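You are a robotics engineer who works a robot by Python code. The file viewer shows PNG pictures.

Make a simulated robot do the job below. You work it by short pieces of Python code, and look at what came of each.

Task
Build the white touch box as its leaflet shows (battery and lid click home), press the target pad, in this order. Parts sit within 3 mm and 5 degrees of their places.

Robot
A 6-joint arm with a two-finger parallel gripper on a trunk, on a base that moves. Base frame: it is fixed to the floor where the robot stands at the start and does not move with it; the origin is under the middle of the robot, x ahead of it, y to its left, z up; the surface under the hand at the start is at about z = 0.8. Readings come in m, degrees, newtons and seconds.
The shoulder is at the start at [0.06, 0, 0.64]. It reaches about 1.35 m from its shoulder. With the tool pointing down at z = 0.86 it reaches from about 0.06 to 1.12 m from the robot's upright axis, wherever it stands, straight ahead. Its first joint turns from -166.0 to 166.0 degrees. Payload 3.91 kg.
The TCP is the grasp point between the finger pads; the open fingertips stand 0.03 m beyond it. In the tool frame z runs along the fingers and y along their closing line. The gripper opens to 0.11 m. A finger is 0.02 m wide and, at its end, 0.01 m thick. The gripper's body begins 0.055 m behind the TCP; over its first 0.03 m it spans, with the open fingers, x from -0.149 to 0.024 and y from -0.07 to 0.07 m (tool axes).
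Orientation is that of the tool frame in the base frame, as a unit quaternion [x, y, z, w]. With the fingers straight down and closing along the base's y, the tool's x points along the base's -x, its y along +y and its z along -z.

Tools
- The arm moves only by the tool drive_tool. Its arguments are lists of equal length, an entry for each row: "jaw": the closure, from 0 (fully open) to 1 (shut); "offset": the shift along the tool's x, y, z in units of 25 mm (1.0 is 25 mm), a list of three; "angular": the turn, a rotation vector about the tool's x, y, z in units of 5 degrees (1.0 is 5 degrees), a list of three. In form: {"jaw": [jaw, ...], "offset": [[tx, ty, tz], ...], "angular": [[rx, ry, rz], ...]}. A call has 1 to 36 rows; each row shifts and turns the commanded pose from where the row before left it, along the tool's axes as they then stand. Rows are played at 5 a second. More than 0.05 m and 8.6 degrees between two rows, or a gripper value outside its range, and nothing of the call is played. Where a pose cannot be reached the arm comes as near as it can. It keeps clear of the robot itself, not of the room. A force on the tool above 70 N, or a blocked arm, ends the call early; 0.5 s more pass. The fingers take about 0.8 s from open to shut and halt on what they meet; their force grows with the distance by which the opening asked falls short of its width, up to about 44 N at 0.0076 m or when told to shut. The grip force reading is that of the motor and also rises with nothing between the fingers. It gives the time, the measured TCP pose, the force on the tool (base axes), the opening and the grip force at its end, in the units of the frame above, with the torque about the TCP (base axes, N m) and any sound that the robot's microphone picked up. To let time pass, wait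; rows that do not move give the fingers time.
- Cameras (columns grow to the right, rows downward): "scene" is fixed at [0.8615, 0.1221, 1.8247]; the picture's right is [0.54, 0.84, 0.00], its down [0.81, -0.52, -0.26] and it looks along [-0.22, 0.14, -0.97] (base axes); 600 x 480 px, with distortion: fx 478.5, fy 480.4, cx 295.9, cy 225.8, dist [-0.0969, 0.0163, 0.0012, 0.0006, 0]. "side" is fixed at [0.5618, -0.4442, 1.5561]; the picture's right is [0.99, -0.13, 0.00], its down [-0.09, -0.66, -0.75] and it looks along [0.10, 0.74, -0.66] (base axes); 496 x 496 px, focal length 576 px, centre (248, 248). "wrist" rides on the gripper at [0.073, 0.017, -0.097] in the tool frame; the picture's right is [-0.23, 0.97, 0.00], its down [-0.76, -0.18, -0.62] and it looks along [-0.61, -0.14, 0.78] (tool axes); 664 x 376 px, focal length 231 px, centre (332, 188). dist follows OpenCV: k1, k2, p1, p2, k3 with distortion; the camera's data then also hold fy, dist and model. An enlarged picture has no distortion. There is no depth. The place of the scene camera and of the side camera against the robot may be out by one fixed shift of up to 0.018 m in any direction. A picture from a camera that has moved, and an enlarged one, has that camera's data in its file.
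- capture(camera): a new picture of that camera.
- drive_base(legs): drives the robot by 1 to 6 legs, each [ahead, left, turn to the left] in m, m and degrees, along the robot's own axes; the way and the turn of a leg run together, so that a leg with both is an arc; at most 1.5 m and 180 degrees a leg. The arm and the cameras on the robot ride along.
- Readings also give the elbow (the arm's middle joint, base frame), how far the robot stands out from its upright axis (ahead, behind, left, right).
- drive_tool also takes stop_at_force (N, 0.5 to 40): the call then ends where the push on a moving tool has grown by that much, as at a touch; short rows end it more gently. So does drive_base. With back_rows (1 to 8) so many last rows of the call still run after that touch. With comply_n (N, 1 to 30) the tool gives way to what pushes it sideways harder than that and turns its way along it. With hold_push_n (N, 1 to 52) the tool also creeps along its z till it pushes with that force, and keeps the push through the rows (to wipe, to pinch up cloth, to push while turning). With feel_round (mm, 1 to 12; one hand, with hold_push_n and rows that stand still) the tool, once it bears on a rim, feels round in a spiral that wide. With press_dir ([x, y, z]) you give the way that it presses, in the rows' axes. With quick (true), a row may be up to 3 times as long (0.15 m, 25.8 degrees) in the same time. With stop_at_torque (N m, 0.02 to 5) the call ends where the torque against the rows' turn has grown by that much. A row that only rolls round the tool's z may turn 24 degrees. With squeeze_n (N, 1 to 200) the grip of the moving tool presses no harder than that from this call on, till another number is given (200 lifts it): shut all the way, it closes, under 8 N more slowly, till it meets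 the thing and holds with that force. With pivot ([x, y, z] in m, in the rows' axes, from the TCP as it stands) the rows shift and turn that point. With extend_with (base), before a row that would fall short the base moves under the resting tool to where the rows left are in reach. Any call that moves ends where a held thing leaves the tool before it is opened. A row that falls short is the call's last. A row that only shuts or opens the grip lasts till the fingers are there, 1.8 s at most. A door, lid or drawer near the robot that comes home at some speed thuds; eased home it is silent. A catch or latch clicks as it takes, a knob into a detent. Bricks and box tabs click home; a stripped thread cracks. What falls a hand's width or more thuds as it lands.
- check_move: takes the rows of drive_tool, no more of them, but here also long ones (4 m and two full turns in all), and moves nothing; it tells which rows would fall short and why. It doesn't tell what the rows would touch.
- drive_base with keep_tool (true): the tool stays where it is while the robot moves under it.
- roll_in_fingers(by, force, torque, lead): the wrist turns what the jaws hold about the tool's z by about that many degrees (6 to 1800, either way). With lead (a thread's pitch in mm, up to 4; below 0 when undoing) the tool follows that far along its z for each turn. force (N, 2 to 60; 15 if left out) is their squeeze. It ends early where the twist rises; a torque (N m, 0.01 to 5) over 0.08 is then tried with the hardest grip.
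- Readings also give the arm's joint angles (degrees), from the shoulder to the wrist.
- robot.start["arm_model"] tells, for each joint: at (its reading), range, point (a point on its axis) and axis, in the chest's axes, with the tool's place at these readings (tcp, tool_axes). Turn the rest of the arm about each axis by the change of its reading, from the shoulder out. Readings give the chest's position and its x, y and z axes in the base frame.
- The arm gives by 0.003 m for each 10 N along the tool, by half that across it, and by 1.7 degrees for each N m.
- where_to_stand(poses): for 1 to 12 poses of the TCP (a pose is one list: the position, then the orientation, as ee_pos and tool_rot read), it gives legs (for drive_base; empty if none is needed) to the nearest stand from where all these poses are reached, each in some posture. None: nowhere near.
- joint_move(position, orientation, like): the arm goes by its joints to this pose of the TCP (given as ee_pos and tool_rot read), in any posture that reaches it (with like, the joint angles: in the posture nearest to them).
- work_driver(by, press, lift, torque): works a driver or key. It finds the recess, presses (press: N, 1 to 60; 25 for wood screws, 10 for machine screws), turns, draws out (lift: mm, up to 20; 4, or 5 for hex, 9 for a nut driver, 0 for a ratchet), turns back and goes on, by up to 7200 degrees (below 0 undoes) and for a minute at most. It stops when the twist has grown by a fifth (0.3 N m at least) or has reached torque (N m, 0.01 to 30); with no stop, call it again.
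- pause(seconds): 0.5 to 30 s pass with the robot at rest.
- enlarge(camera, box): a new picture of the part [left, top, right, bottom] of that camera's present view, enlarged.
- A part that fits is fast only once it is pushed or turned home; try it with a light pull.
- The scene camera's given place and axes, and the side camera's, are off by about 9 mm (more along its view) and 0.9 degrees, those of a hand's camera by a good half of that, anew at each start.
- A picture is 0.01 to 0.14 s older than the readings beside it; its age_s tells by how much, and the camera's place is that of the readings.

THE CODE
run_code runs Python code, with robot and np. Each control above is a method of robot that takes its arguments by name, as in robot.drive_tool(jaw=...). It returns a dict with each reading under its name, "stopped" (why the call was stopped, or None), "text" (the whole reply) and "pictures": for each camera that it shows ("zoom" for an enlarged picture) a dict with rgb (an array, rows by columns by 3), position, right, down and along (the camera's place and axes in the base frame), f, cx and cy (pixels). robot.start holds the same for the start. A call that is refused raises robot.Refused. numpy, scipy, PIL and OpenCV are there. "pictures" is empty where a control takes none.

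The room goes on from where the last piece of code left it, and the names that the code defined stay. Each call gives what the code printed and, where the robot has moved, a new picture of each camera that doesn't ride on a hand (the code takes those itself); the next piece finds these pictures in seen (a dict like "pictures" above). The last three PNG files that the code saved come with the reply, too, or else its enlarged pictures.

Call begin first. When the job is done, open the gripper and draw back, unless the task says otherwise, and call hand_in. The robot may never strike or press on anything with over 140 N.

Request:
begin()

```text
The code runs in /workdir/runs/start0.
time: 0.0
ee_pos: [0.4942, 0.3301, 1.129]
tool_rot: [-0.001, 1.0, 0.0, 0.0]
wrist_force: [-0.1, 0.1, -0.9]
torque: [0.01, -0.01, -0.01]
gripper_width: 0.1099
finger_force: 0.1
joint angles: [-37.3, -4.2, 0.0, 88.4, 0.0, 95.7, 37.3]
elbow: [0.0598, 0.0021, 1.2347]
robot x, y, heading: [-0.0023, -0.0019, -0.0]
stands out: [0.645, 0.305, 0.4, 0.305]
chest position: [0.0622, 0.0008, 0.6383]
chest axes: [[1.0, 0.0, -0.0023], [0.0, 1.0, -0.001], [0.0023, 0.001, 1.0]]
at 0 s; pictures: scene, side
```

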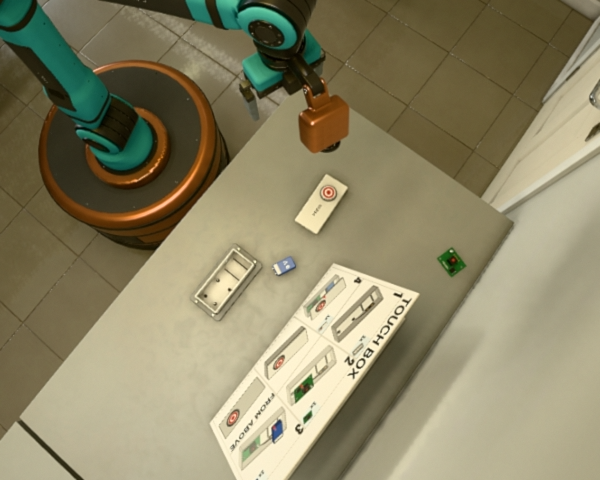

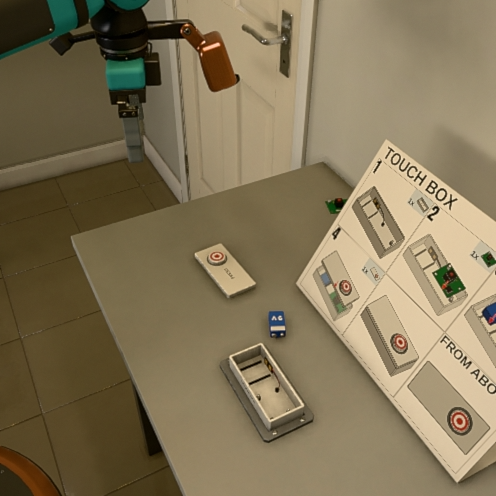

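```python
from PIL import Image
print(robot.start.keys())
print(robot.start['arm_model'])
def save(p,name):
    Image.fromarray(p['rgb']).save(name)
r=robot.enlarge(camera='scene',box=[200,250,430,480]); save(r['pictures']['zoom'],'a.png')
print({k:v for k,v in r['pictures']['zoom'].items() if k!='rgb'}, r['pictures']['zoom']['rgb'].shape)
r=robot.enlarge(camera='side',box=[285,130,496,400]); save(r['pictures']['zoom'],'b.png')
r=robot.capture(camera='wrist'); save(r['pictures']['wrist'],'c.png')
print(r['text'])
```

```text
dict_keys(['stopped', 'text', 'time', 'ee_pos', 'tool_rot', 'wrist_force', 'torque', 'gripper_width', 'finger_force', 'joint angles', 'elbow', 'robot x, y, heading', 'stands out', 'chest position', 'chest axes', 'pictures', 'arm_model'])
{'at': [-37.33, -4.21, 0.0, 88.42, -0.04, 95.72, 37.32], 'range': [[-164.0, 164.0], [-84.0, 118.0], [0.0, 0.0], [2.0, 147.0], [-164.0, 164.0], [-115.0, 115.0], [-172.0, 172.0]], 'point': [[-0.0011, -0.0005, -0.1493], [-0.0015, -0.0007, 0.0007], [-0.0123, -0.0088, 0.178], [-0.0008, 0.0003, 0.5953], [0.1339, 0.103, 0.6593], [0.4282, 0.3275, 0.6978], [0.4284, 0.3276, 0.6278]], 'axis': [[0.0023, 0.001, -1.0], [-0.6063, 0.7952, -0.0006], [0.0, 0.0, 0.0], [-0.6063, 0.7952, -0.0006], [0.7909, 0.6031, 0.1033], [-0.6063, 0.7952, -0.0012], [0.0036, 0.0013, -1.0]], 'slides': [False, False, False, False, False, False, False], 'tcp': [0.4289, 0.3277, 0.4928], 'tool_axes': [[-1.0, 0.0, -0.0036], [0.0, 1.0, 0.0013], [0.0036, 0.0013, -1.0]]}
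{'position': array([0.8615, 0.1221, 1.8247]), 'right': array([0.5381, 0.8429, 0.    ]), 'down': array([ 0.8138, -0.5195, -0.2603]), 'along': array([-0.2194,  0.1401, -0.9655]), 'f': 964.7, 'cx': 259.9, 'cy': -48.7, 'age_s': 0.045} (479, 600, 3)
taken
at 0 s; pictures: a.png, b.png, c.png
```

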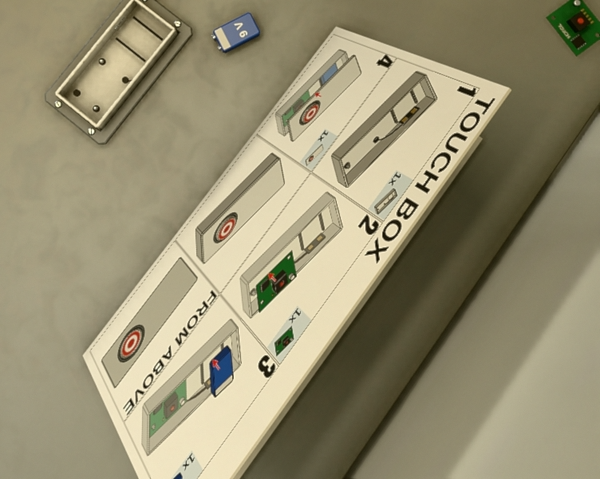

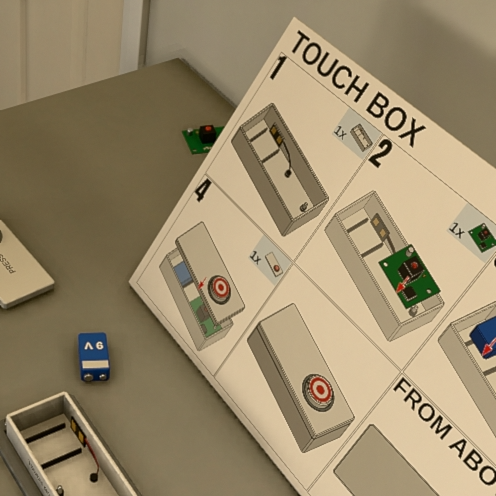

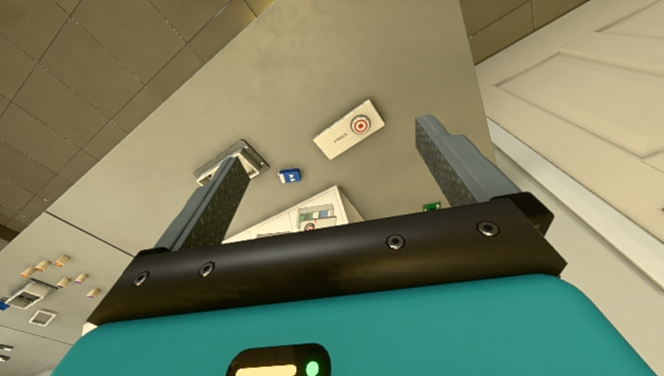

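```python
def zoom(cam,box,name=None):
    r=robot.enlarge(camera=cam,box=box); p=r['pictures']['zoom']
    if name: save(p,name)
    return p
z1=zoom('side',[345,175,445,275],'a.png')
z2=zoom('side',[396,215,496,325],'b.png')
z3=zoom('side',[300,235,400,335],'c.png')
```

```text
at 0 s; pictures: a.png, b.png, c.png
```

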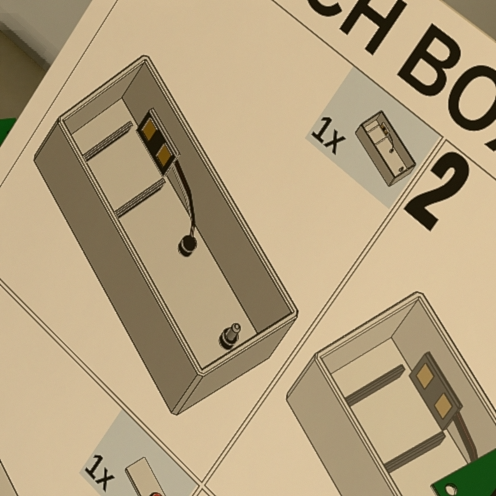

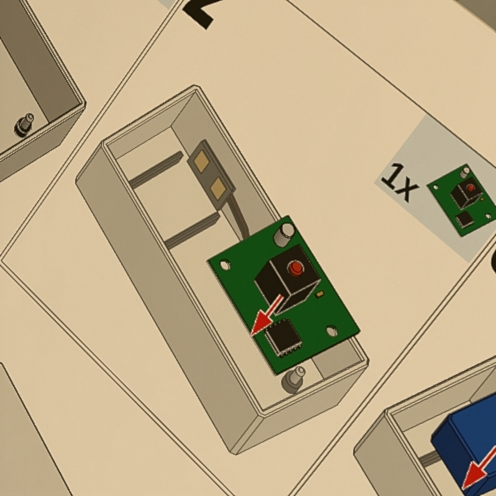

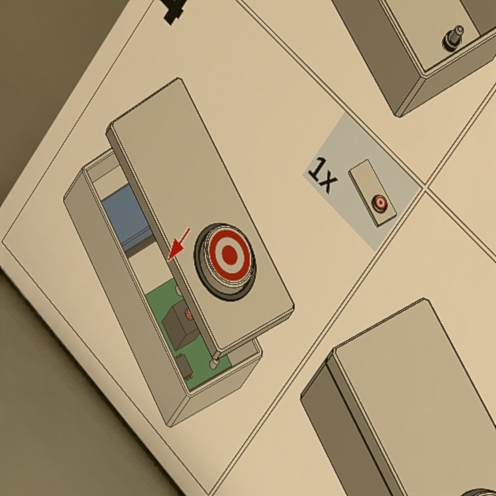

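```python
z4=zoom('side',[210,335,320,445],'a.png')
z5=zoom('side',[185,230,305,350],'b.png')
z6=zoom('scene',[185,235,305,330],'c.png')
```

```text
at 0 s; pictures: a.png, b.png, c.png
```

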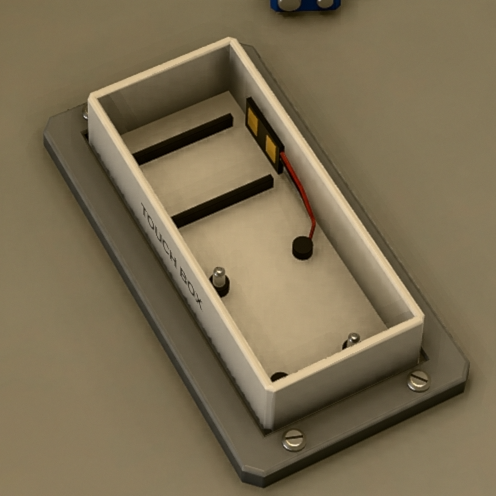

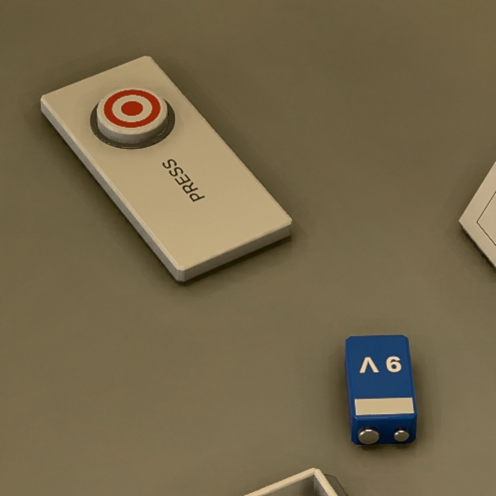

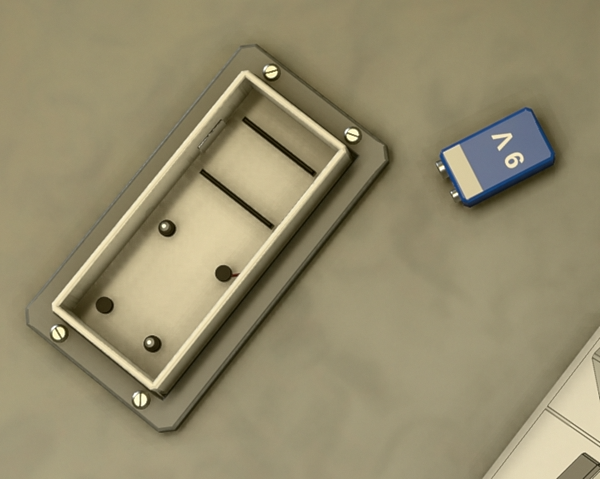

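```python
z7=zoom('scene',[210,380,335,480],'a.png')
z8=zoom('scene',[420,235,485,287],'b.png')
z9=zoom('scene',[275,165,370,241],'c.png')
```

```text
at 0 s; pictures: a.png, b.png, c.png
```

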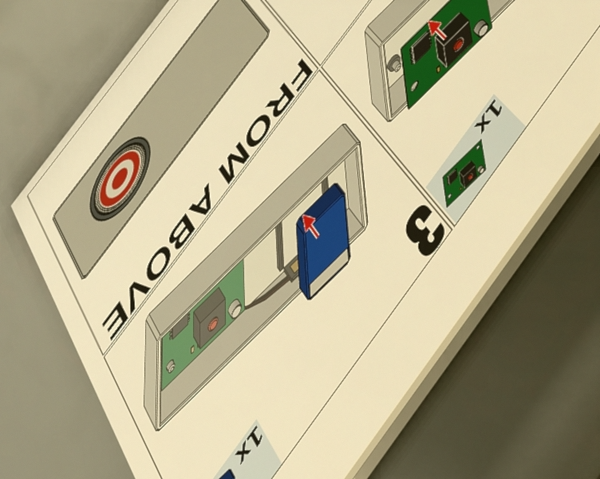

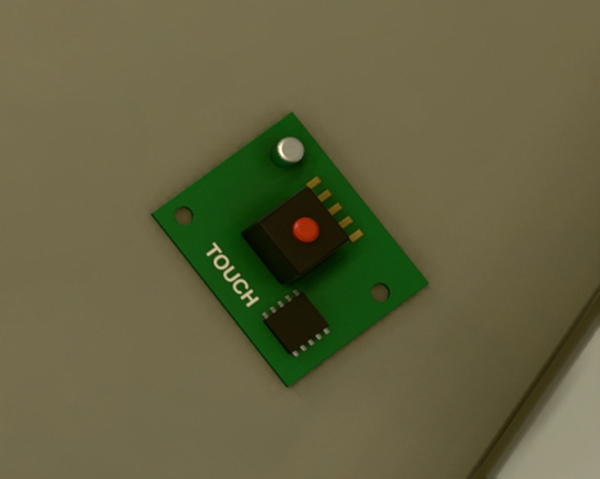

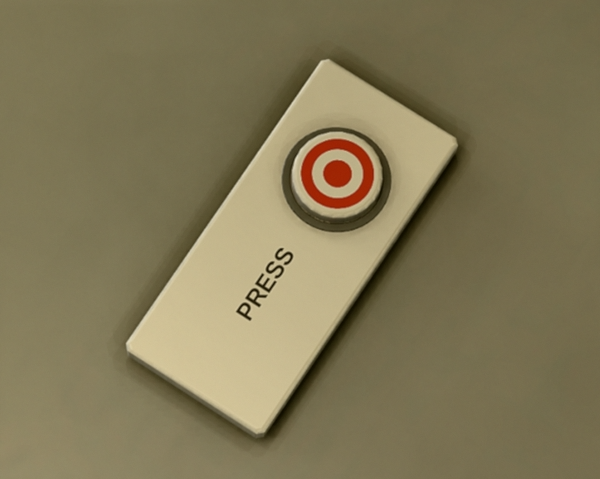

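```python
import cv2
from scipy.spatial.transform import Rotation as Rot
np.set_printoptions(precision=4,suppress=True,linewidth=150)
def ray(p,uv):
    d=np.array(p['right'])*(uv[0]-p['cx'])/p['f']+np.array(p['down'])*(uv[1]-p['cy'])/p['f']+np.array(p['along'])
    return np.array(p['position']),d/np.linalg.norm(d)
def tri(*obs):
    A=np.zeros((3,3));b=np.zeros(3)
    rs=[ray(p,uv) for p,uv in obs]
    for o,d in rs:
        M=np.eye(3)-np.outer(d,d);A+=M;b+=M@o
    x=np.linalg.solve(A,b)
    return x,[float(np.linalg.norm(np.cross(x-o,d))) for o,d in rs]
def onz(p,uv,z):
    o,d=ray(p,uv);return o+d*(z-o[2])/d[2]
def proj(p,X):
    v=np.array(X)-p['position']
    return np.array([p['cx']+p['f']*(v@p['right'])/(v@p['along']),p['cy']+p['f']*(v@p['down'])/(v@p['along'])])
for z in (z4,z5,z6,z7,z8,z9): print({k:v for k,v in z.items() if k!='rgb'})
print('box rim corners')
for a,b in [((91,95),(247,73)),((233,40),(349,148)),((422,319),(158,391)),((270,389),(54,305))]:
    print(tri((z4,a),(z6,b)))
print('pins')
for a,b in [((219,270),(164,227)),((353,337),(151,343)),((302,244),(223,273))]:
    print(tri((z4,a),(z6,b)))
print('screws')
for a,b in [((293,438),(58,332)),((419,379),(140,399))]:
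    print(tri((z4,a),(z6,b)))
print('lid')
for a,b in [((42,97),(326,60)),((148,57),(457,141)),((291,221),(260,435)),((180,270),(127,347)),((132,108),(337,174))]:
    print(tri((z5,a),(z9,b)))
print('bat')
for a,b in [((368,437),(440,167)),((401,436),(454,195))]:
    print(tri((z5,a),(z6,b)))
print(onz(z8,(306,230),0.82))
```

```text
{'position': array([ 0.5618, -0.4442,  1.5561]), 'right': array([ 0.9912, -0.1323,  0.    ]), 'down': array([-0.0878, -0.6576, -0.7482]), 'along': array([ 0.099 ,  0.7417, -0.6634]), 'f': 2598.9, 'cx': 171.3, 'cy': -392.3, 'age_s': 0.032}
{'position': array([ 0.5618, -0.4442,  1.5561]), 'right': array([ 0.9912, -0.1323,  0.    ]), 'down': array([-0.0878, -0.6576, -0.7482]), 'along': array([ 0.099 ,  0.7417, -0.6634]), 'f': 2382.3, 'cx': 260.4, 'cy': 74.4, 'age_s': 0.032}
{'position': array([0.8615, 0.1221, 1.8247]), 'right': array([0.5381, 0.8429, 0.    ]), 'down': array([ 0.8138, -0.5195, -0.2603]), 'along': array([-0.2194,  0.1401, -0.9655]), 'f': 2371.8, 'cx': 554.8, 'cy': -42.9, 'age_s': 0.045}
{'position': array([0.8615, 0.1221, 1.8247]), 'right': array([0.5381, 0.8429, 0.    ]), 'down': array([ 0.8138, -0.5195, -0.2603]), 'along': array([-0.2194,  0.1401, -0.9655]), 'f': 2169.5, 'cx': 409.8, 'cy': -702.7, 'age_s': 0.045}
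{'position': array([0.8615, 0.1221, 1.8247]), 'right': array([0.5381, 0.8429, 0.    ]), 'down': array([ 0.8138, -0.5195, -0.2603]), 'along': array([-0.2194,  0.1401, -0.9655]), 'f': 4271.8, 'cx': -1114.9, 'cy': -77.8, 'age_s': 0.045}
{'position': array([0.8615, 0.1221, 1.8247]), 'right': array([0.5381, 0.8429, 0.    ]), 'down': array([ 0.8138, -0.5195, -0.2603]), 'along': array([-0.2194,  0.1401, -0.9655]), 'f': 3012.3, 'cx': 131.5, 'cy': 383.0, 'age_s': 0.045}
box rim corners
(array([0.6074, 0.1268, 0.8204]), [0.0021307076557620474, 0.0021307076557621116])
(array([0.66  , 0.1464, 0.8187]), [0.0032468137226206797, 0.003246813722620365])
(array([0.7045, 0.0253, 0.8161]), [0.0030970374276161824, 0.003097037427616355])
(array([0.6503, 0.0061, 0.817 ]), [0.0036252251792788194, 0.0036252251792786186])
pins
(array([0.6429, 0.0615, 0.8028]), [0.002855241842553339, 0.0028552418425535973])
(array([0.6831, 0.0314, 0.8008]), [0.003349791059965015, 0.0033497910599650455])
(array([0.6731, 0.0724, 0.7967]), [0.0033309723302153886, 0.0033309723302154914])
screws
(array([ 0.6572, -0.0005,  0.7971]), [0.003724867005463277, 0.003724867005463575])
(array([0.7014, 0.0149, 0.7982]), [0.0041956130351387564, 0.004195613035138838])
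lid
(array([0.5682, 0.393 , 0.8065]), [0.002017732974356272, 0.0020177329743565086])
(array([0.6198, 0.4152, 0.8066]), [0.0026308765380489954, 0.002630876538049149])
(array([0.6722, 0.2966, 0.8063]), [0.002323061702885269, 0.0023230617028852088])
(array([0.6201, 0.2749, 0.8047]), [0.002444561317059417, 0.0024445613170594547])
(array([0.6087, 0.3702, 0.8152]), [0.00209318328971106, 0.0020931832897110427])
bat
(array([0.6853, 0.1758, 0.8005]), [0.0037638909762799933, 0.003763890976280112])
(array([0.6989, 0.1745, 0.8004]), [0.003608611651984476, 0.0036086116519844368])
[0.8801 0.5131 0.82  ]
at 0 s; pictures: none, as the robot has not moved
```

```python
S0=robot.start['pictures']
def undist(p,uv):
    K=np.array([[p['f'],0,p['cx']],[0,p.get('fy',p['f']),p['cy']],[0,0,1]])
    q=cv2.undistortPoints(np.array([[uv]],float),K,np.array(p['dist']))[0,0]
    return (p['cx']+p['f']*q[0],p['cy']+p['f']*q[1])
sc=S0['scene'];sd=S0['side']
print({k:v for k,v in sc.items() if k!='rgb'})
for a,b in [((333,264),(297,285)),((419,293),(387,140)),((210,422),(460,481)),((299,141),(72,237))][:3]:
    print(tri((sc,undist(sc,a)),(sd,b)))
print('table corner',onz(sd,(72,237),0.795),onz(sd,(324,162),0.795),onz(sd,(183,495),0.795))
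g1=zoom('side',[40,0,250,180],'a.png')
g2=zoom('scene',[220,20,390,160],'b.png')
g3=zoom('side',[100,110,170,180],'c.png')
```

```text
{'position': array([0.8615, 0.1221, 1.8247]), 'right': array([0.5381, 0.8429, 0.    ]), 'down': array([ 0.8138, -0.5195, -0.2603]), 'along': array([-0.2194,  0.1401, -0.9655]), 'f': 478.5, 'cx': 295.9, 'cy': 225.8, 'fy': 480.4, 'dist': array([-0.0969,  0.0163,  0.0012,  0.0006,  0.    ]), 'model': 'radial', 'age_s': 0.045}
(array([0.7476, 0.2912, 0.7982]), [0.003962593164485242, 0.003962593164485298])
(array([0.8906, 0.3364, 1.067 ]), [0.0031687981818723228, 0.0031687981818723228])
(array([ 0.8894, -0.1038,  0.7972]), [0.0098492805111875, 0.009849280511187575])
table corner [0.325  0.4875 0.795 ] [0.8967 0.6902 0.795 ] [ 0.5228 -0.0769  0.795 ]
at 0 s; pictures: a.png, b.png, c.png
```

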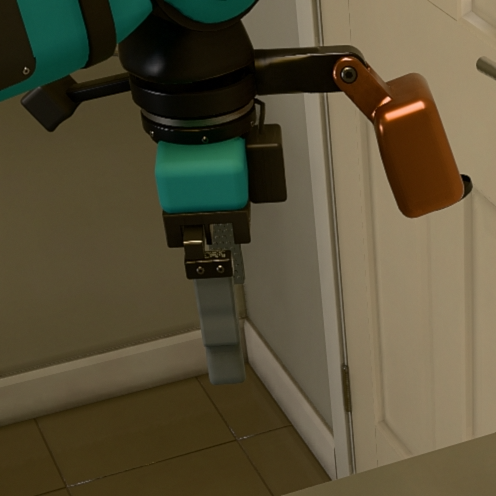

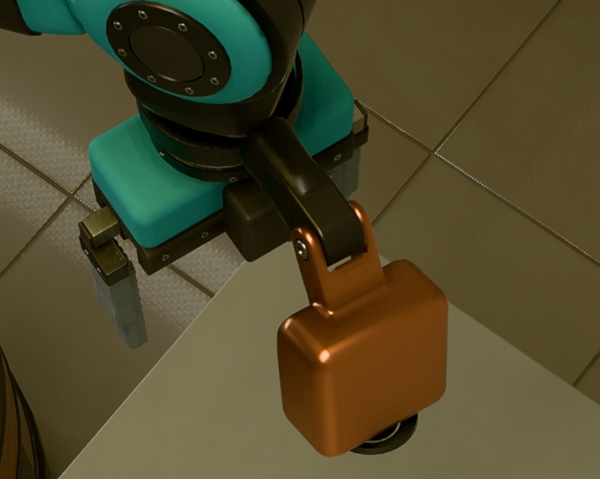

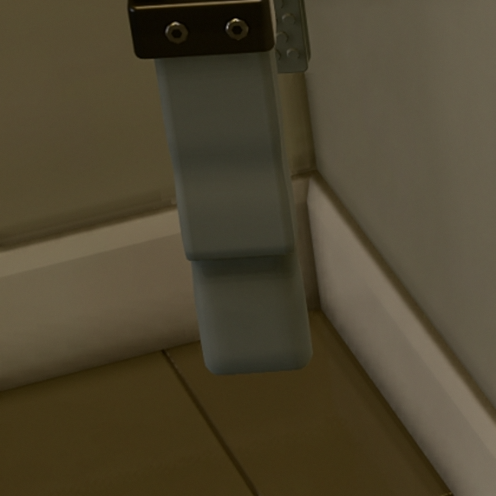

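```python
w1=zoom('scene',[400,150,600,330],'a.png')
w2=zoom('side',[260,70,420,230],'b.png')
w3=zoom('scene',[440,0,600,230],'c.png')
for uv in [(293,113),(152,214),(288,386),(428,283),(183,215),(380,292)]:
    print(onz(z8,uv,0.797))
```

```text
[0.8555 0.5372 0.797 ]
[0.8571 0.4927 0.797 ]
[0.9087 0.4949 0.797 ]
[0.907  0.5391 0.797 ]
[0.8614 0.499  0.797 ]
[0.9024 0.5279 0.797 ]
at 0 s; pictures: a.png, b.png, c.png
```

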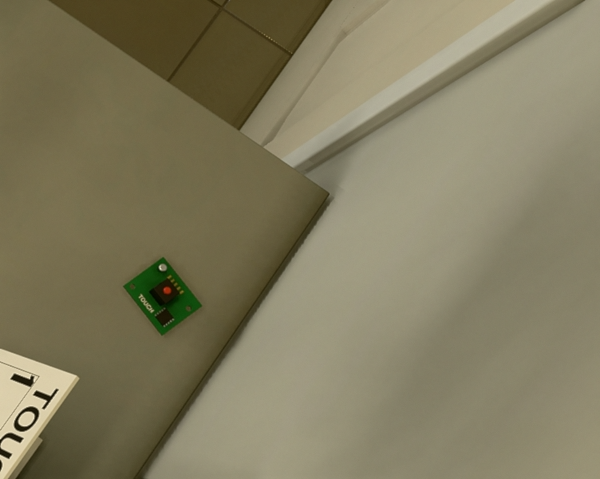

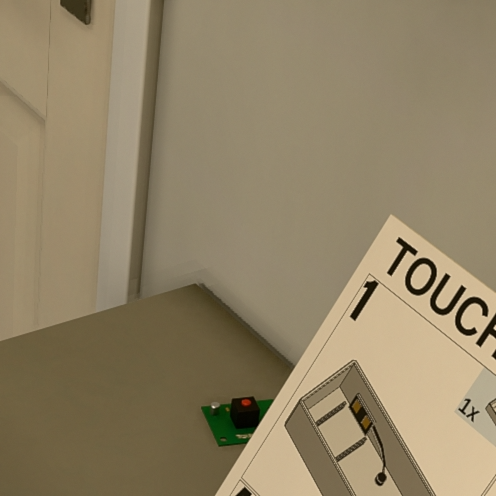

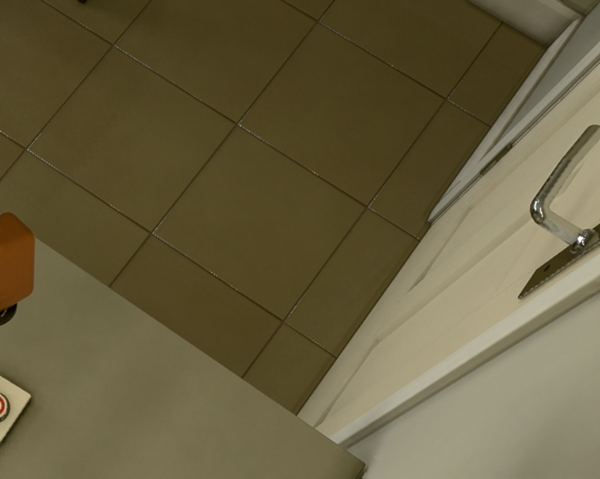

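```python
import time, pickle
print(onz(w1,(328,194),0.795),onz(w1,(135,478),0.795), tri((w1,(328,194)),(w2,(198,284))))
R0=np.diag([-1.,1,-1])
def RT(yaw,tilt=0,roll=0):
    # yaw: direction of the orange outrigger (-x tool); tilt>0: body leans toward that direction
    return Rot.from_euler('z',yaw,degrees=True).as_matrix()@Rot.from_euler('y',tilt,degrees=True).as_matrix()@Rot.from_euler('x',roll,degrees=True).as_matrix()@R0
last=robot.start; JAW=0.0
def pose(r=None):
    r=r or last
    return np.array(r['ee_pos']),Rot.from_quat(r['tool_rot']).as_matrix()
def show(r=None):
    r=r or last
    p,R=pose(r); e=Rot.from_matrix(R@R0).as_euler('ZYX',degrees=True)
    print('t',r['time'],'p',p,'ypr',e.round(2),'F',r['wrist_force'],'T',r['torque'],'w',r['gripper_width'],'ff',r['finger_force'],'stop',r['stopped'])
    for l in r['text'].split('\n'):
        if any(k in l.lower() for k in ('sound','click','thud','short','heard','mean')): print('   >',l)
def rows_to(p0,Ra,p1,Rb,step=0.03,astep=6,n=None):
    rv=Rot.from_matrix(Ra.T@Rb).as_rotvec()
    if n is None: n=int(max(1,np.ceil(np.linalg.norm(p1-p0)/step),np.ceil(np.degrees(np.linalg.norm(rv))/astep)))
    off=[];ang=[];R=Ra.copy()
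    for i in range(n):
        off.append((R.T@(p1-p0)/n/0.025).tolist()); ang.append((np.degrees(rv)/n/5).tolist())
        R=R@Rot.from_rotvec(rv/n).as_matrix()
    return off,ang
def drive(off,ang,jaw=None,**kw):
    global last,JAW
    if jaw is not None: JAW=jaw
    for i in range(0,len(off),36):
        last=robot.drive_tool(jaw=[JAW]*len(off[i:i+36]),offset=off[i:i+36],angular=ang[i:i+36],**kw)
        if last['stopped']: break
    return last
def goto(p1,Rb=None,jaw=None,step=0.03,astep=6,still=0,quiet=False,**kw):
    p0,Ra=pose()
    if Rb is None: Rb=Ra
    off,ang=rows_to(p0,Ra,np.array(p1,float),Rb,step,astep)
    off+=[[0,0,0]]*still; ang+=[[0,0,0]]*still
    r=drive(off,ang,jaw,**kw)
    if not quiet: show(r)
    return r
def chk(p1,Rb):
    p0,Ra=pose(); off,ang=rows_to(p0,Ra,np.array(p1,float),Rb,0.05,8)
    if len(off)>36: off,ang=rows_to(p0,Ra,np.array(p1,float),Rb,n=36)
    print(robot.check_move(jaw=[JAW]*len(off),offset=off,angular=ang)['text'])
r=goto([0.62,0.10,0.98],RT(0),still=2)
print(r['text']); print(r['pictures'].keys())
r=robot.capture(camera='wrist'); save(r['pictures']['wrist'],'c.png'); print({k:v for k,v in r['pictures']['wrist'].items() if k!='rgb'}); print(r.keys())
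```

```text
[0.8879 0.6932 0.795 ] [0.9908 0.4048 0.795 ] (array([0.8916, 0.6888, 0.799 ]), [0.004248832442145624, 0.004248832442145387])
t 3.4 p [0.6186 0.0971 0.9804] ypr [ 0.11  0.   -0.11] F [-1.5, -0.4, 0.0] T [0.05, 0.0, 0.02] w 0.1099 ff 0.2 stop None
   > mean force: [0.25, -0.25, -0.58]
time: 3.4
ee_pos: [0.6186, 0.0971, 0.9804]
tool_rot: [-0.001, 1.0, -0.001, 0.0]
wrist_force: [-1.5, -0.4, 0.0]
mean force: [0.25, -0.25, -0.58]
torque: [0.05, 0.0, 0.02]
gripper_width: 0.1099
finger_force: 0.2
joint angles: [-9.9, -2.8, 0.0, 102.6, -0.1, 80.2, 9.9]
elbow: [0.0739, 0.0026, 1.2332]
joints allow a turn about the tool's z of: [160.0, -180.0]
robot x, y, heading: [-0.0023, -0.0019, -0.0]
stands out: [0.769, 0.305, 0.305, 0.305]
chest position: [0.0624, 0.0003, 0.6383]
chest axes: [[1.0, -0.0001, -0.0027], [0.0001, 1.0, -0.0003], [0.0027, 0.0003, 1.0]]
dict_keys([])
{'position': array([0.548 , 0.1138, 1.0773]), 'right': array([ 0.2288,  0.9735, -0.0019]), 'down': array([ 0.7627, -0.1781,  0.6216]), 'along': array([ 0.6049, -0.1437, -0.7833]), 'f': 230.8, 'cx': 332.0, 'cy': 188.0, 'age_s': 0.053}
dict_keys(['stopped', 'text', 'taken', 'pictures'])
at 3 s; pictures: scene, side, c.png
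```

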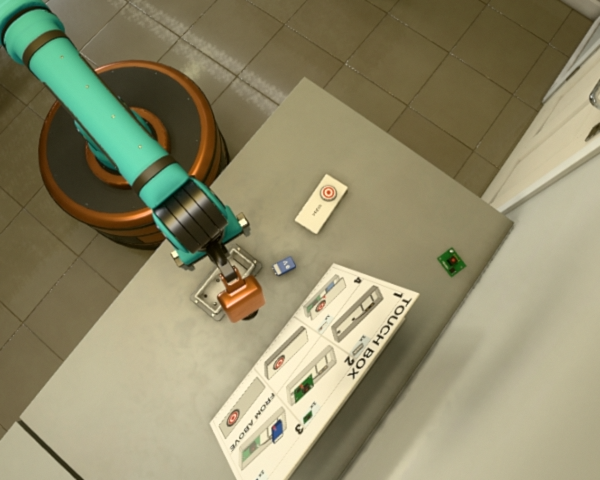

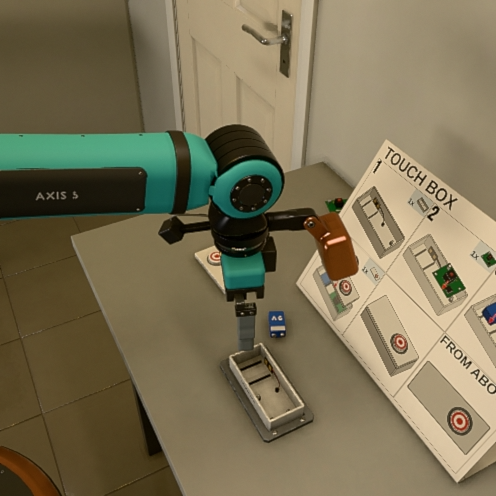

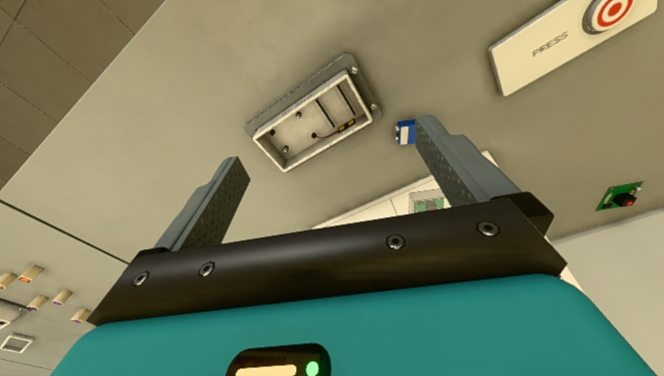

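```python
def cam():
    return robot.capture(camera='wrist')['pictures']['wrist']
def camrel(c,r=None):
    p,R=pose(r)
    return R.T@(c['position']-p), Rot.from_matrix(R.T@np.c_[c['right'],c['down'],c['along']]).as_rotvec(degrees=True)
c=cam(); print(last['ee_pos'],c['position'],camrel(c))
last=robot.pause(seconds=0.5); c=cam(); print(last['ee_pos'],c['position'],camrel(c))
for o in [(0,0.4,0),(0,0.4,0),(0,-0.8,0),(0.4,0,0),(-0.4,0,0),(0,0,0.4),(0,0,-0.4),(0,0,0)]:
    drive([list(o),[0,0,0],[0,0,0]],[[0,0,0]]*3); c=cam()
    print(o,last['ee_pos'],last['tool_rot'],c['position'],camrel(c),last['joint angles'])
```

```text
[0.6186, 0.0971, 0.9804] [0.548  0.1138 1.0773] (array([ 0.0706,  0.0166, -0.0969]), array([-27.2627, -34.4783,  98.9816]))
[0.6186, 0.0971, 0.9805] [0.548  0.1139 1.0773] (array([ 0.0706,  0.0167, -0.0968]), array([-27.259 , -34.4756,  98.9827]))
(0, 0.4, 0) [0.6185, 0.1082, 0.9804] [-0.001, 1.0, -0.001, 0.0] [0.5473 0.1235 1.0788] (array([ 0.0712,  0.0152, -0.0984]), array([-27.2114, -34.4886,  98.969 ])) [-10.9, -2.6, 0.0, 102.3, -0.1, 80.3, 10.9]
(0, 0.4, 0) [0.6196, 0.1175, 0.9813] [-0.001, 1.0, -0.001, 0.0] [0.5466 0.1338 1.0772] (array([ 0.073 ,  0.0163, -0.0959]), array([-27.2677, -34.4814,  98.8791])) [-12.0, -2.4, 0.0, 102.1, -0.1, 80.3, 12.0]
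(0, -0.8, 0) [0.6185, 0.098, 0.9819] [-0.001, 1.0, 0.0, 0.0] [0.5471 0.1127 1.0799] (array([ 0.0714,  0.0148, -0.098 ]), array([-27.3759, -34.481 ,  98.8646])) [-9.9, -2.8, 0.0, 102.4, 0.0, 80.3, 9.9]
(0.4, 0, 0) [0.608, 0.0973, 0.9809] [-0.001, 1.0, -0.001, 0.0] [0.5371 0.1131 1.0789] (array([ 0.0709,  0.0157, -0.098 ]), array([-27.2794, -34.4657,  98.9086])) [-10.1, -3.8, 0.0, 103.4, -0.1, 80.3, 10.1]
(-0.4, 0, 0) [0.6186, 0.0987, 0.9815] [-0.001, 1.0, -0.001, 0.0] [0.5456 0.1136 1.0806] (array([ 0.073 ,  0.0148, -0.0991]), array([-27.2619, -34.472 ,  98.8935])) [-10.0, -2.9, 0.0, 102.4, -0.1, 80.5, 10.0]
(0, 0, 0.4) [0.6159, 0.0986, 0.9721] [-0.001, 1.0, -0.001, 0.0] [0.5434 0.1135 1.0699] (array([ 0.0725,  0.0148, -0.0978]), array([-27.3251, -34.4881,  98.9968])) [-10.0, -3.0, 0.0, 103.5, -0.1, 79.4, 10.0]
(0, 0, -0.4) [0.6172, 0.0989, 0.982] [-0.001, 1.0, -0.001, 0.0] [0.5461 0.1148 1.0804] (array([ 0.0711,  0.0158, -0.0984]), array([-27.3025, -34.4556,  98.8664])) [-10.1, -2.9, 0.0, 102.5, -0.1, 80.4, 10.1]
(0, 0, 0) [0.6171, 0.0989, 0.9821] [-0.001, 1.0, -0.001, 0.0] [0.5461 0.1148 1.0805] (array([ 0.071 ,  0.0158, -0.0984]), array([-27.2889, -34.4427,  98.8695])) [-10.1, -3.0, 0.0, 102.5, -0.1, 80.4, 10.1]
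at 10 s; pictures: scene, side
```

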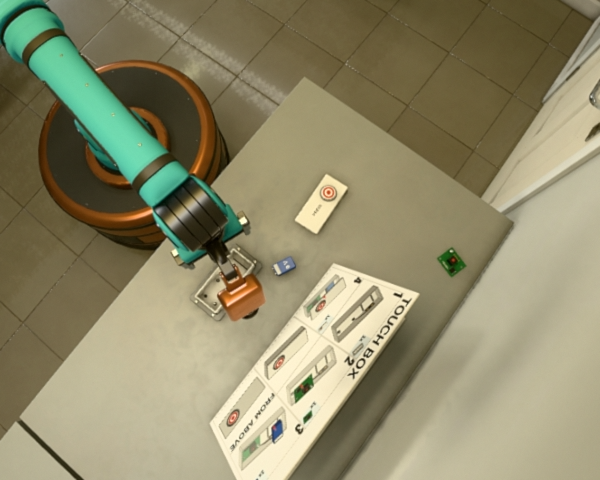

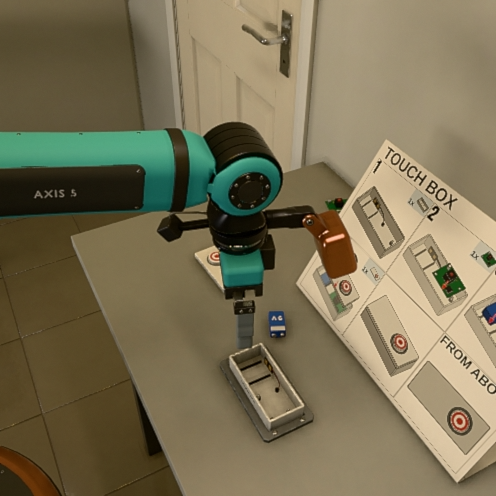

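```python
def zoom_at(camname,pts,margin=0.15,name=None,base=None):
    base=base or (cam() if camname=='wrist' else S0[camname])
    uv=np.array([projd(base,X) for X in pts])
    lo,hi=uv.min(0),uv.max(0); c=(lo+hi)/2; s=(hi-lo)*(1+2*margin)
    H,W=base['rgb'].shape[:2]
    k=max(s[0]/W,s[1]/H,1/8); k=min(k,1); s=np.array([W*k,H*k])
    l=np.clip(c[0]-s[0]/2,0,W-s[0]); t=np.clip(c[1]-s[1]/2,0,H-s[1])
    return zoom(camname,[int(l),int(t),int(l+s[0]),int(t+s[1])],name)
def projd(p,X):
    uv=proj(p,X)
    if 'dist' in p:
        x=(uv[0]-p['cx'])/p['f'];y=(uv[1]-p['cy'])/p['f'];r2=x*x+y*y;k=p['dist']
        g=1+k[0]*r2+k[1]*r2*r2
        return np.array([p['cx']+p['f']*x*g,p['cy']+p['fy']*y*g])
    return uv
BC=np.array([0.6555,0.076,0.80]); ub=np.array([np.cos(np.radians(-70.3)),np.sin(np.radians(-70.3)),0]); vb=np.array([-ub[1],ub[0],0]); ez=np.array([0,0,1.])
boxpts=[BC+a*0.075*ub+b*0.033*vb+c*ez for a in(-1,1) for b in(-1,1) for c in(0,0.02)]
views=[]
for yaw in [19.7,65,110,155]:
    R=RT(yaw); goto(np.array([BC[0],BC[1],0.93])-R[:,0]*0.015,R,still=2,astep=8)
    z=zoom_at('wrist',boxpts,0.05,'v%d.png'%len(views)); views.append((z,last))
```

```text
t 10.9 p [0.6718 0.0822 0.9289] ypr [19.57  0.21  0.15] F [-0.1, 0.6, 0.2] T [0.01, -0.01, 0.02] w 0.1099 ff 0.1 stop None
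   > mean force: [0.38, -0.13, 0.04]
t 12.6 p [0.6614 0.0888 0.9296] ypr [65.09  0.03 -0.25] F [0.6, -1.2, 0.4] T [-0.02, 0.01, 0.01] w 0.1099 ff 0.0 stop None
   > mean force: [-0.28, -0.21, 0.23]
t 14.4 p [0.6493 0.0909 0.9311] ypr [109.95  -0.25   0.04] F [-0.7, -0.5, 0.5] T [-0.02, -0.01, -0.02] w 0.1099 ff 0.1 stop None
   > mean force: [-0.61, -0.1, 0.04]
t 16.2 p [0.6421 0.0815 0.9303] ypr [154.93  -0.02  -0.11] F [0.4, 0.2, 0.8] T [0.04, 0.01, -0.04] w 0.1099 ff 0.0 stop None
   > mean force: [-0.65, 0.0, 0.19]
at 16 s; pictures: scene, side, v1.png, v2.png, v3.png
```

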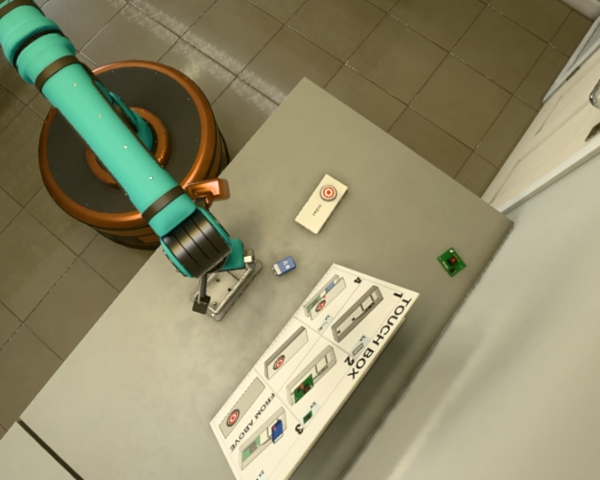

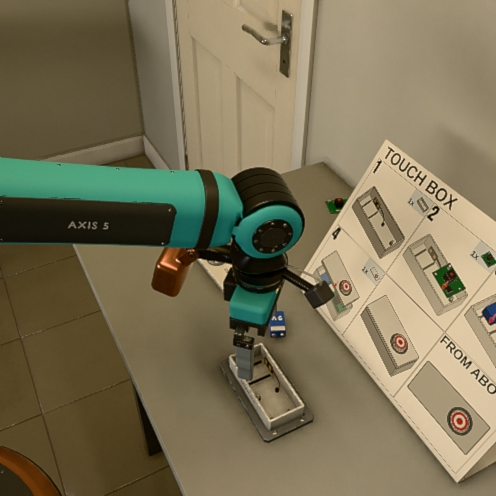

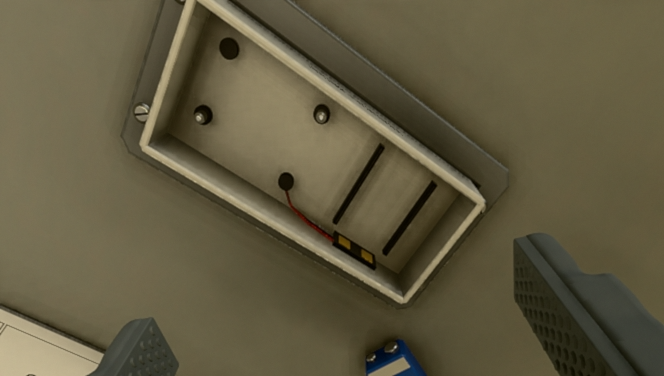

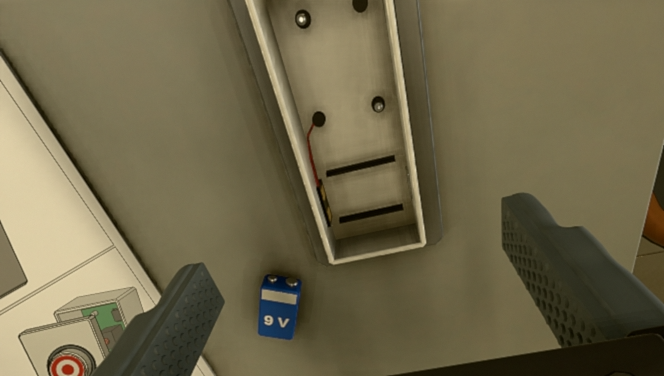

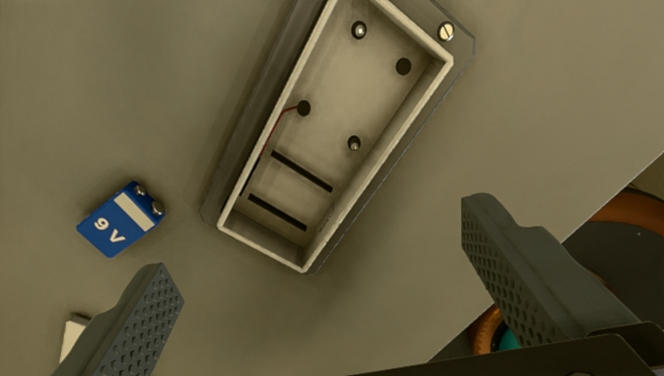

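```python
for yaw in [19.7,-25,-70,-115]:
    R=RT(yaw); goto(np.array([BC[0],BC[1],0.93])+R[:,0]*(0.0 if yaw>0 else 0.015),R,still=2,astep=8)
    z=zoom_at('wrist',boxpts,0.0,'v%d.png'%len(views)); views.append((z,last))
```

```text
t 20.2 p [0.6561 0.0776 0.9292] ypr [19.45  0.17 -0.32] F [0.0, 0.0, 0.5] T [-0.03, 0.03, -0.03] w 0.1099 ff 0.1 stop None
   > mean force: [0.16, -0.03, -0.04]
t 22.1 p [0.6409 0.0805 0.9311] ypr [-24.96   0.05   0.22] F [-0.4, -0.6, 0.5] T [0.01, -0.01, 0.03] w 0.1099 ff 0.0 stop None
   > mean force: [-0.03, -0.14, 0.43]
t 23.8 p [0.6507 0.0895 0.9295] ypr [-69.8   -0.03   0.16] F [0.5, -0.3, 0.0] T [-0.01, -0.01, -0.01] w 0.1099 ff 0.0 stop None
   > mean force: [0.28, 0.25, -0.22]
t 25.5 p [0.6632 0.09   0.9303] ypr [-115.16   -0.06    0.1 ] F [0.2, -0.1, 0.5] T [0.01, 0.01, 0.02] w 0.1099 ff 0.1 stop None
   > mean force: [-0.53, -0.02, 0.19]
at 26 s; pictures: scene, side, v5.png, v6.png, v7.png
```

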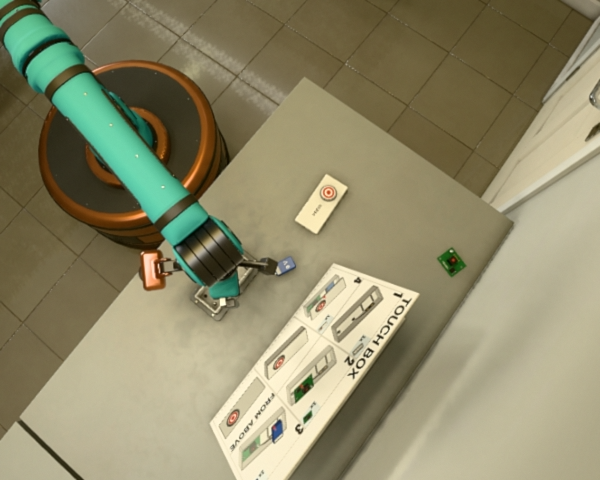

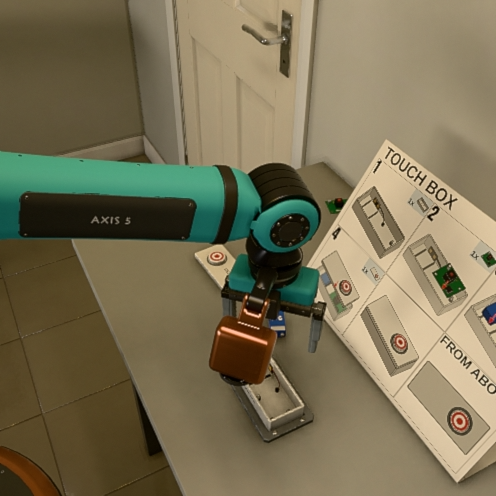

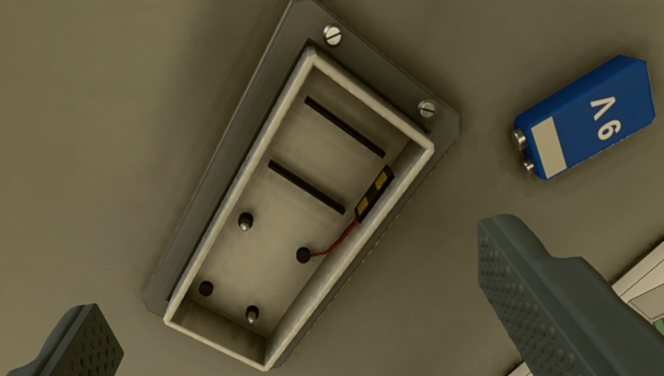

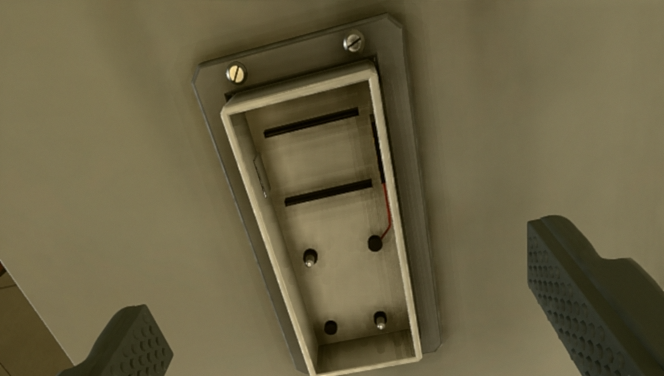

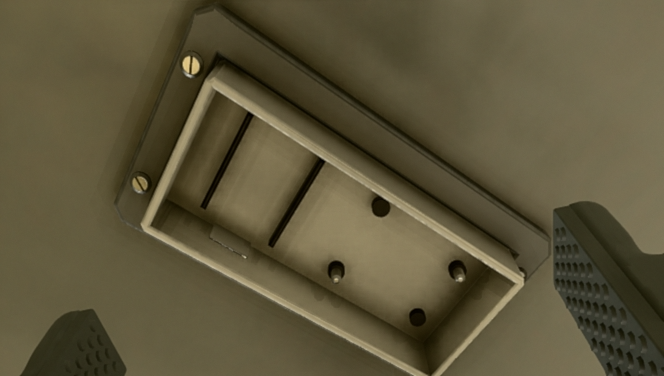

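View /workdir/runs/start0/v4.png

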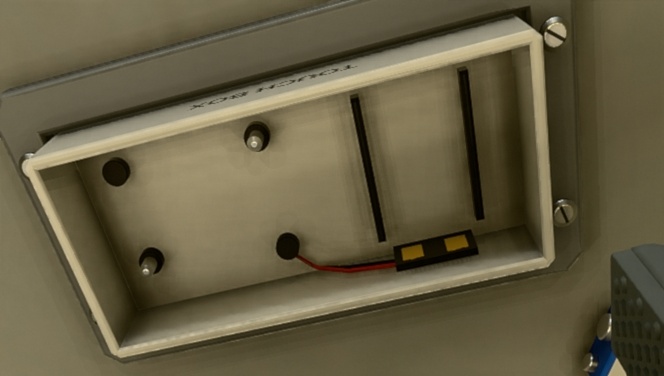

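```python
from scipy.optimize import least_squares
for z,r in views: print(camrel(z,r), z['f'])
ann={1:dict(Q2=(229,47),Q1=(286,181),P1=(321,117),P2=(199,119),S4=(142,112),C3=(145,147),C2=(403,299),C1=(481,203)),
2:dict(P2=(302,20),Q1=(319,119),P1=(379,107),C2=(332,260),C1=(423,243)),
3:dict(P2=(360,32),Q2=(403,66),Q1=(304,107),P1=(356,147),S3=(446,31),C2=(221,226),C1=(303,269),C4=(450,58)),
4:dict(Q2=(116,171),P1=(254,143),Q1=(287,246),P2=(146,270),S1=(555,32),S2=(565,212),C1=(536,36),C2=(548,260),C3=(117,353),C4=(30,166)),
5:dict(S1=(333,35),S2=(427,107),P1=(244,227),Q1=(303,255),Q2=(205,289),P2=(251,321),C1=(312,52),C2=(429,146),C3=(266,367),C4=(167,320)),
6:dict(S1=(236,73),S2=(353,42),P1=(309,264),Q1=(375,243),Q2=(330,328),P2=(381,327),C1=(226,111),C2=(373,73),C3=(418,358)),
7:dict(S2=(191,64),S1=(141,183),P1=(337,278),Q1=(380,206),Q2=(417,317),P2=(461,279),C2=(214,79),C1=(146,226),C3=(520,279))}
fixobs=[('side',z4,dict(P1=(219,270),P2=(353,337),Q1=(302,244),S3=(293,438),S4=(419,379),C1=(92,96),C2=(232,42),C3=(420,319),C4=(271,387))),
('scene',z6,dict(P1=(164,227),P2=(151,343),Q1=(223,273),Q2=(104,305),S1=(271,72),S2=(352,134),S3=(58,332),S4=(140,399),C1=(248,75),C2=(346,149),C3=(158,387),C4=(57,305))),
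('side',z5,dict(L1=(42,97),L2=(148,57),L3=(291,221),L4=(180,270),LT=(132,108),B1=(368,437),B2=(401,436))),
('scene',z9,dict(L1=(326,60),L2=(457,141),L3=(260,435),L4=(127,347),LT=(337,174))),
('scene',z6,dict(B1=(440,167),B2=(454,195))),
('scene',z8,dict(RB=(306,230))),('side',w2,dict(RB=(246,401)))]
def CR(p):
    M=np.c_[p['right'],p['down'],p['along']]; U,_,V=np.linalg.svd(M); return U@V
def adj(p,d):
    # correction d (3 m, 3 rad) in the camera's own axes
    q=dict(p); R=CR(p); q['position']=np.array(p['position'])+R@d[:3]; R=R@Rot.from_rotvec(d[3:]).as_matrix()
    q['right'],q['down'],q['along']=R.T; return q
def BA():
    names=sorted({k for a in ann.values() for k in a}|{k for _,_,a in fixobs for k in a})
    X0=[]
    for n in names:
        o=[(views[i][0],a[n]) for i,a in ann.items() if n in a]+[(z,a[n]) for _,z,a in fixobs if n in a]
        X0.append(tri(*o)[0])
    ids=list(ann)
    def unpack(x):
        return x[:6],x[6:12],x[12:18],x[18:18+6*len(ids)].reshape(-1,6),dict(zip(names,x[18+6*len(ids):].reshape(-1,3)))
    def res(x,det=False):
        dw,ds,dc,dv,X=unpack(x); out=[];D={}
        for j,i in enumerate(ids):
            q=adj(adj(views[i][0],dv[j]),dw)
            for n,uv in ann[i].items(): e=proj(q,X[n])-uv; out+=list(e/1.0); D[i,n]=e
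        for k,z,a in fixobs:
            q=adj(z,ds if k=='side' else dc)
            for n,uv in a.items(): e=proj(q,X[n])-uv; out+=list(e/1.2); D[k,n]=e
        if det: return D
        out+=list(dw/np.r_[[0.004]*3,[0.008]*3])+list(ds/np.r_[[0.009]*3,[0.012]*3])+list(dc/np.r_[[0.009]*3,[0.012]*3])+list((dv/np.r_[[0.0007]*3,[0.0012]*3]).ravel())
        return np.array(out)
    s=least_squares(res,np.r_[np.zeros(18+6*len(ids)),np.ravel(X0)],x_scale=0.001,loss='soft_l1',f_scale=2)
    cov=np.linalg.inv(s.jac.T@s.jac)
    return unpack(s.x),res(s.x,True),np.sqrt(np.diag(cov))
(dw,ds,dc,dv,X),D,sig=BA()
print('dw',dw,sig[:6]);print('ds',ds,sig[6:12]);print('dc',dc,sig[12:18]);print(dv*1000)
for n in X: print(n,X[n],((X[n]-BC)@np.c_[ub,vb,ez]*1000).round(1))
print('rms',np.sqrt(np.mean([e**2 for e in D.values()])),[(k,e.round(1)) for k,e in D.items() if np.abs(e).max()>2])
```

```text
(array([ 0.0733,  0.0166, -0.0984]), array([-27.5962, -34.5511,  98.7734])) 635.8
(array([ 0.0739,  0.0159, -0.0986]), array([-27.4749, -34.4399,  98.845 ])) 469.0
(array([ 0.0754,  0.0168, -0.098 ]), array([-27.4056, -34.5083,  98.9275])) 387.9
(array([ 0.0742,  0.0178, -0.0988]), array([-27.2405, -34.4489,  98.8321])) 387.9
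(array([ 0.0723,  0.0135, -0.0986]), array([-27.4523, -34.4751,  98.6286])) 754.5
(array([ 0.0722,  0.0156, -0.0968]), array([-27.4638, -34.4734,  98.8361])) 495.8
(array([ 0.0707,  0.0169, -0.0978]), array([-27.2306, -34.4979,  98.8504])) 495.9
(array([ 0.0718,  0.0176, -0.0977]), array([-27.417 , -34.4744,  98.5307])) 598.4
dw [0.0031 0.001  0.0018 0.0036 0.0056 0.0002] [0.001  0.0028 0.003  0.0045 0.005  0.005 ]
ds [-0.0029  0.0013  0.0061 -0.0029  0.0002  0.0012] [0.0055 0.0059 0.0066 0.0061 0.0058 0.0065]
dc [-0.007  -0.0058 -0.0087 -0.0103  0.0003  0.0027] [0.0071 0.0068 0.0073 0.0064 0.0068 0.0057]
[[ 0.5767 -0.4449 -0.3521  0.2239  0.151   0.5137]
 [-0.3108  0.1204 -0.2703 -0.0236 -0.1358 -0.1602]
 [-0.0409  0.4811 -0.1471 -0.214  -0.282   0.5326]
 [-0.0693 -0.6872  1.0411  0.1562 -0.0081 -0.2994]
 [ 0.1383  0.7722  0.2583 -0.2258  0.0313  0.048 ]
 [-0.0495 -0.0298 -0.0505  0.051   0.2927 -0.4867]
 [-0.12   -0.1501 -0.2362  0.1103  0.0707 -0.1329]]
B1 [0.6838 0.1676 0.8036] [-76.7  57.5   3.6]
B2 [0.6973 0.1663 0.8035] [-71.   69.8   3.5]
C1 [0.6063 0.1183 0.8246] [-56.4 -32.   24.6]
C2 [0.6581 0.1365 0.8237] [-56.1  22.8  23.7]
C3 [0.701  0.0169 0.8241] [71.  22.9 24.1]
C4 [ 0.6494 -0.0017  0.8245] [ 71.1 -31.9  24.5]
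L1 [0.5673 0.3861 0.806 ] [-321.7   21.5    6. ]
L2 [0.6186 0.4087 0.8051] [-325.7   77.4    5.1]
L3 [0.671  0.2891 0.8068] [-195.4   86.4    6.8]
L4 [0.619  0.2671 0.8062] [-192.2   30.     6.2]
LT [0.6076 0.3632 0.8147] [-286.6   51.8   14.7]
P1 [0.6413 0.0534 0.8088] [ 16.5 -20.9   8.8]
P2 [0.681  0.0229 0.8089] [58.6  6.1  8.9]
Q1 [0.6715 0.0643 0.8014] [16.4 11.2  1.4]
Q2 [0.6554 0.0136 0.8011] [ 58.7 -21.1   1.1]
RB [0.8834 0.5091 0.8118] [-330.9  360.6   11.8]
S1 [0.6072 0.1276 0.8049] [-64.9 -28.1   4.9]
S2 [0.6505 0.1435 0.8053] [-65.2  18.1   5.3]
S3 [ 0.6557 -0.0087  0.805 ] [ 79.8 -28.3   5. ]
S4 [0.6994 0.0066 0.8051] [80.1 18.   5.1]
rms 0.7529138988439581 [((5, 'C1'), array([0.3, 4.3])), (('scene', 'C1'), array([-0.9, -2.3])), (('scene', 'C3'), array([-2.5, -0.6]))]
at 26 s; pictures: none, as the robot has not moved
```

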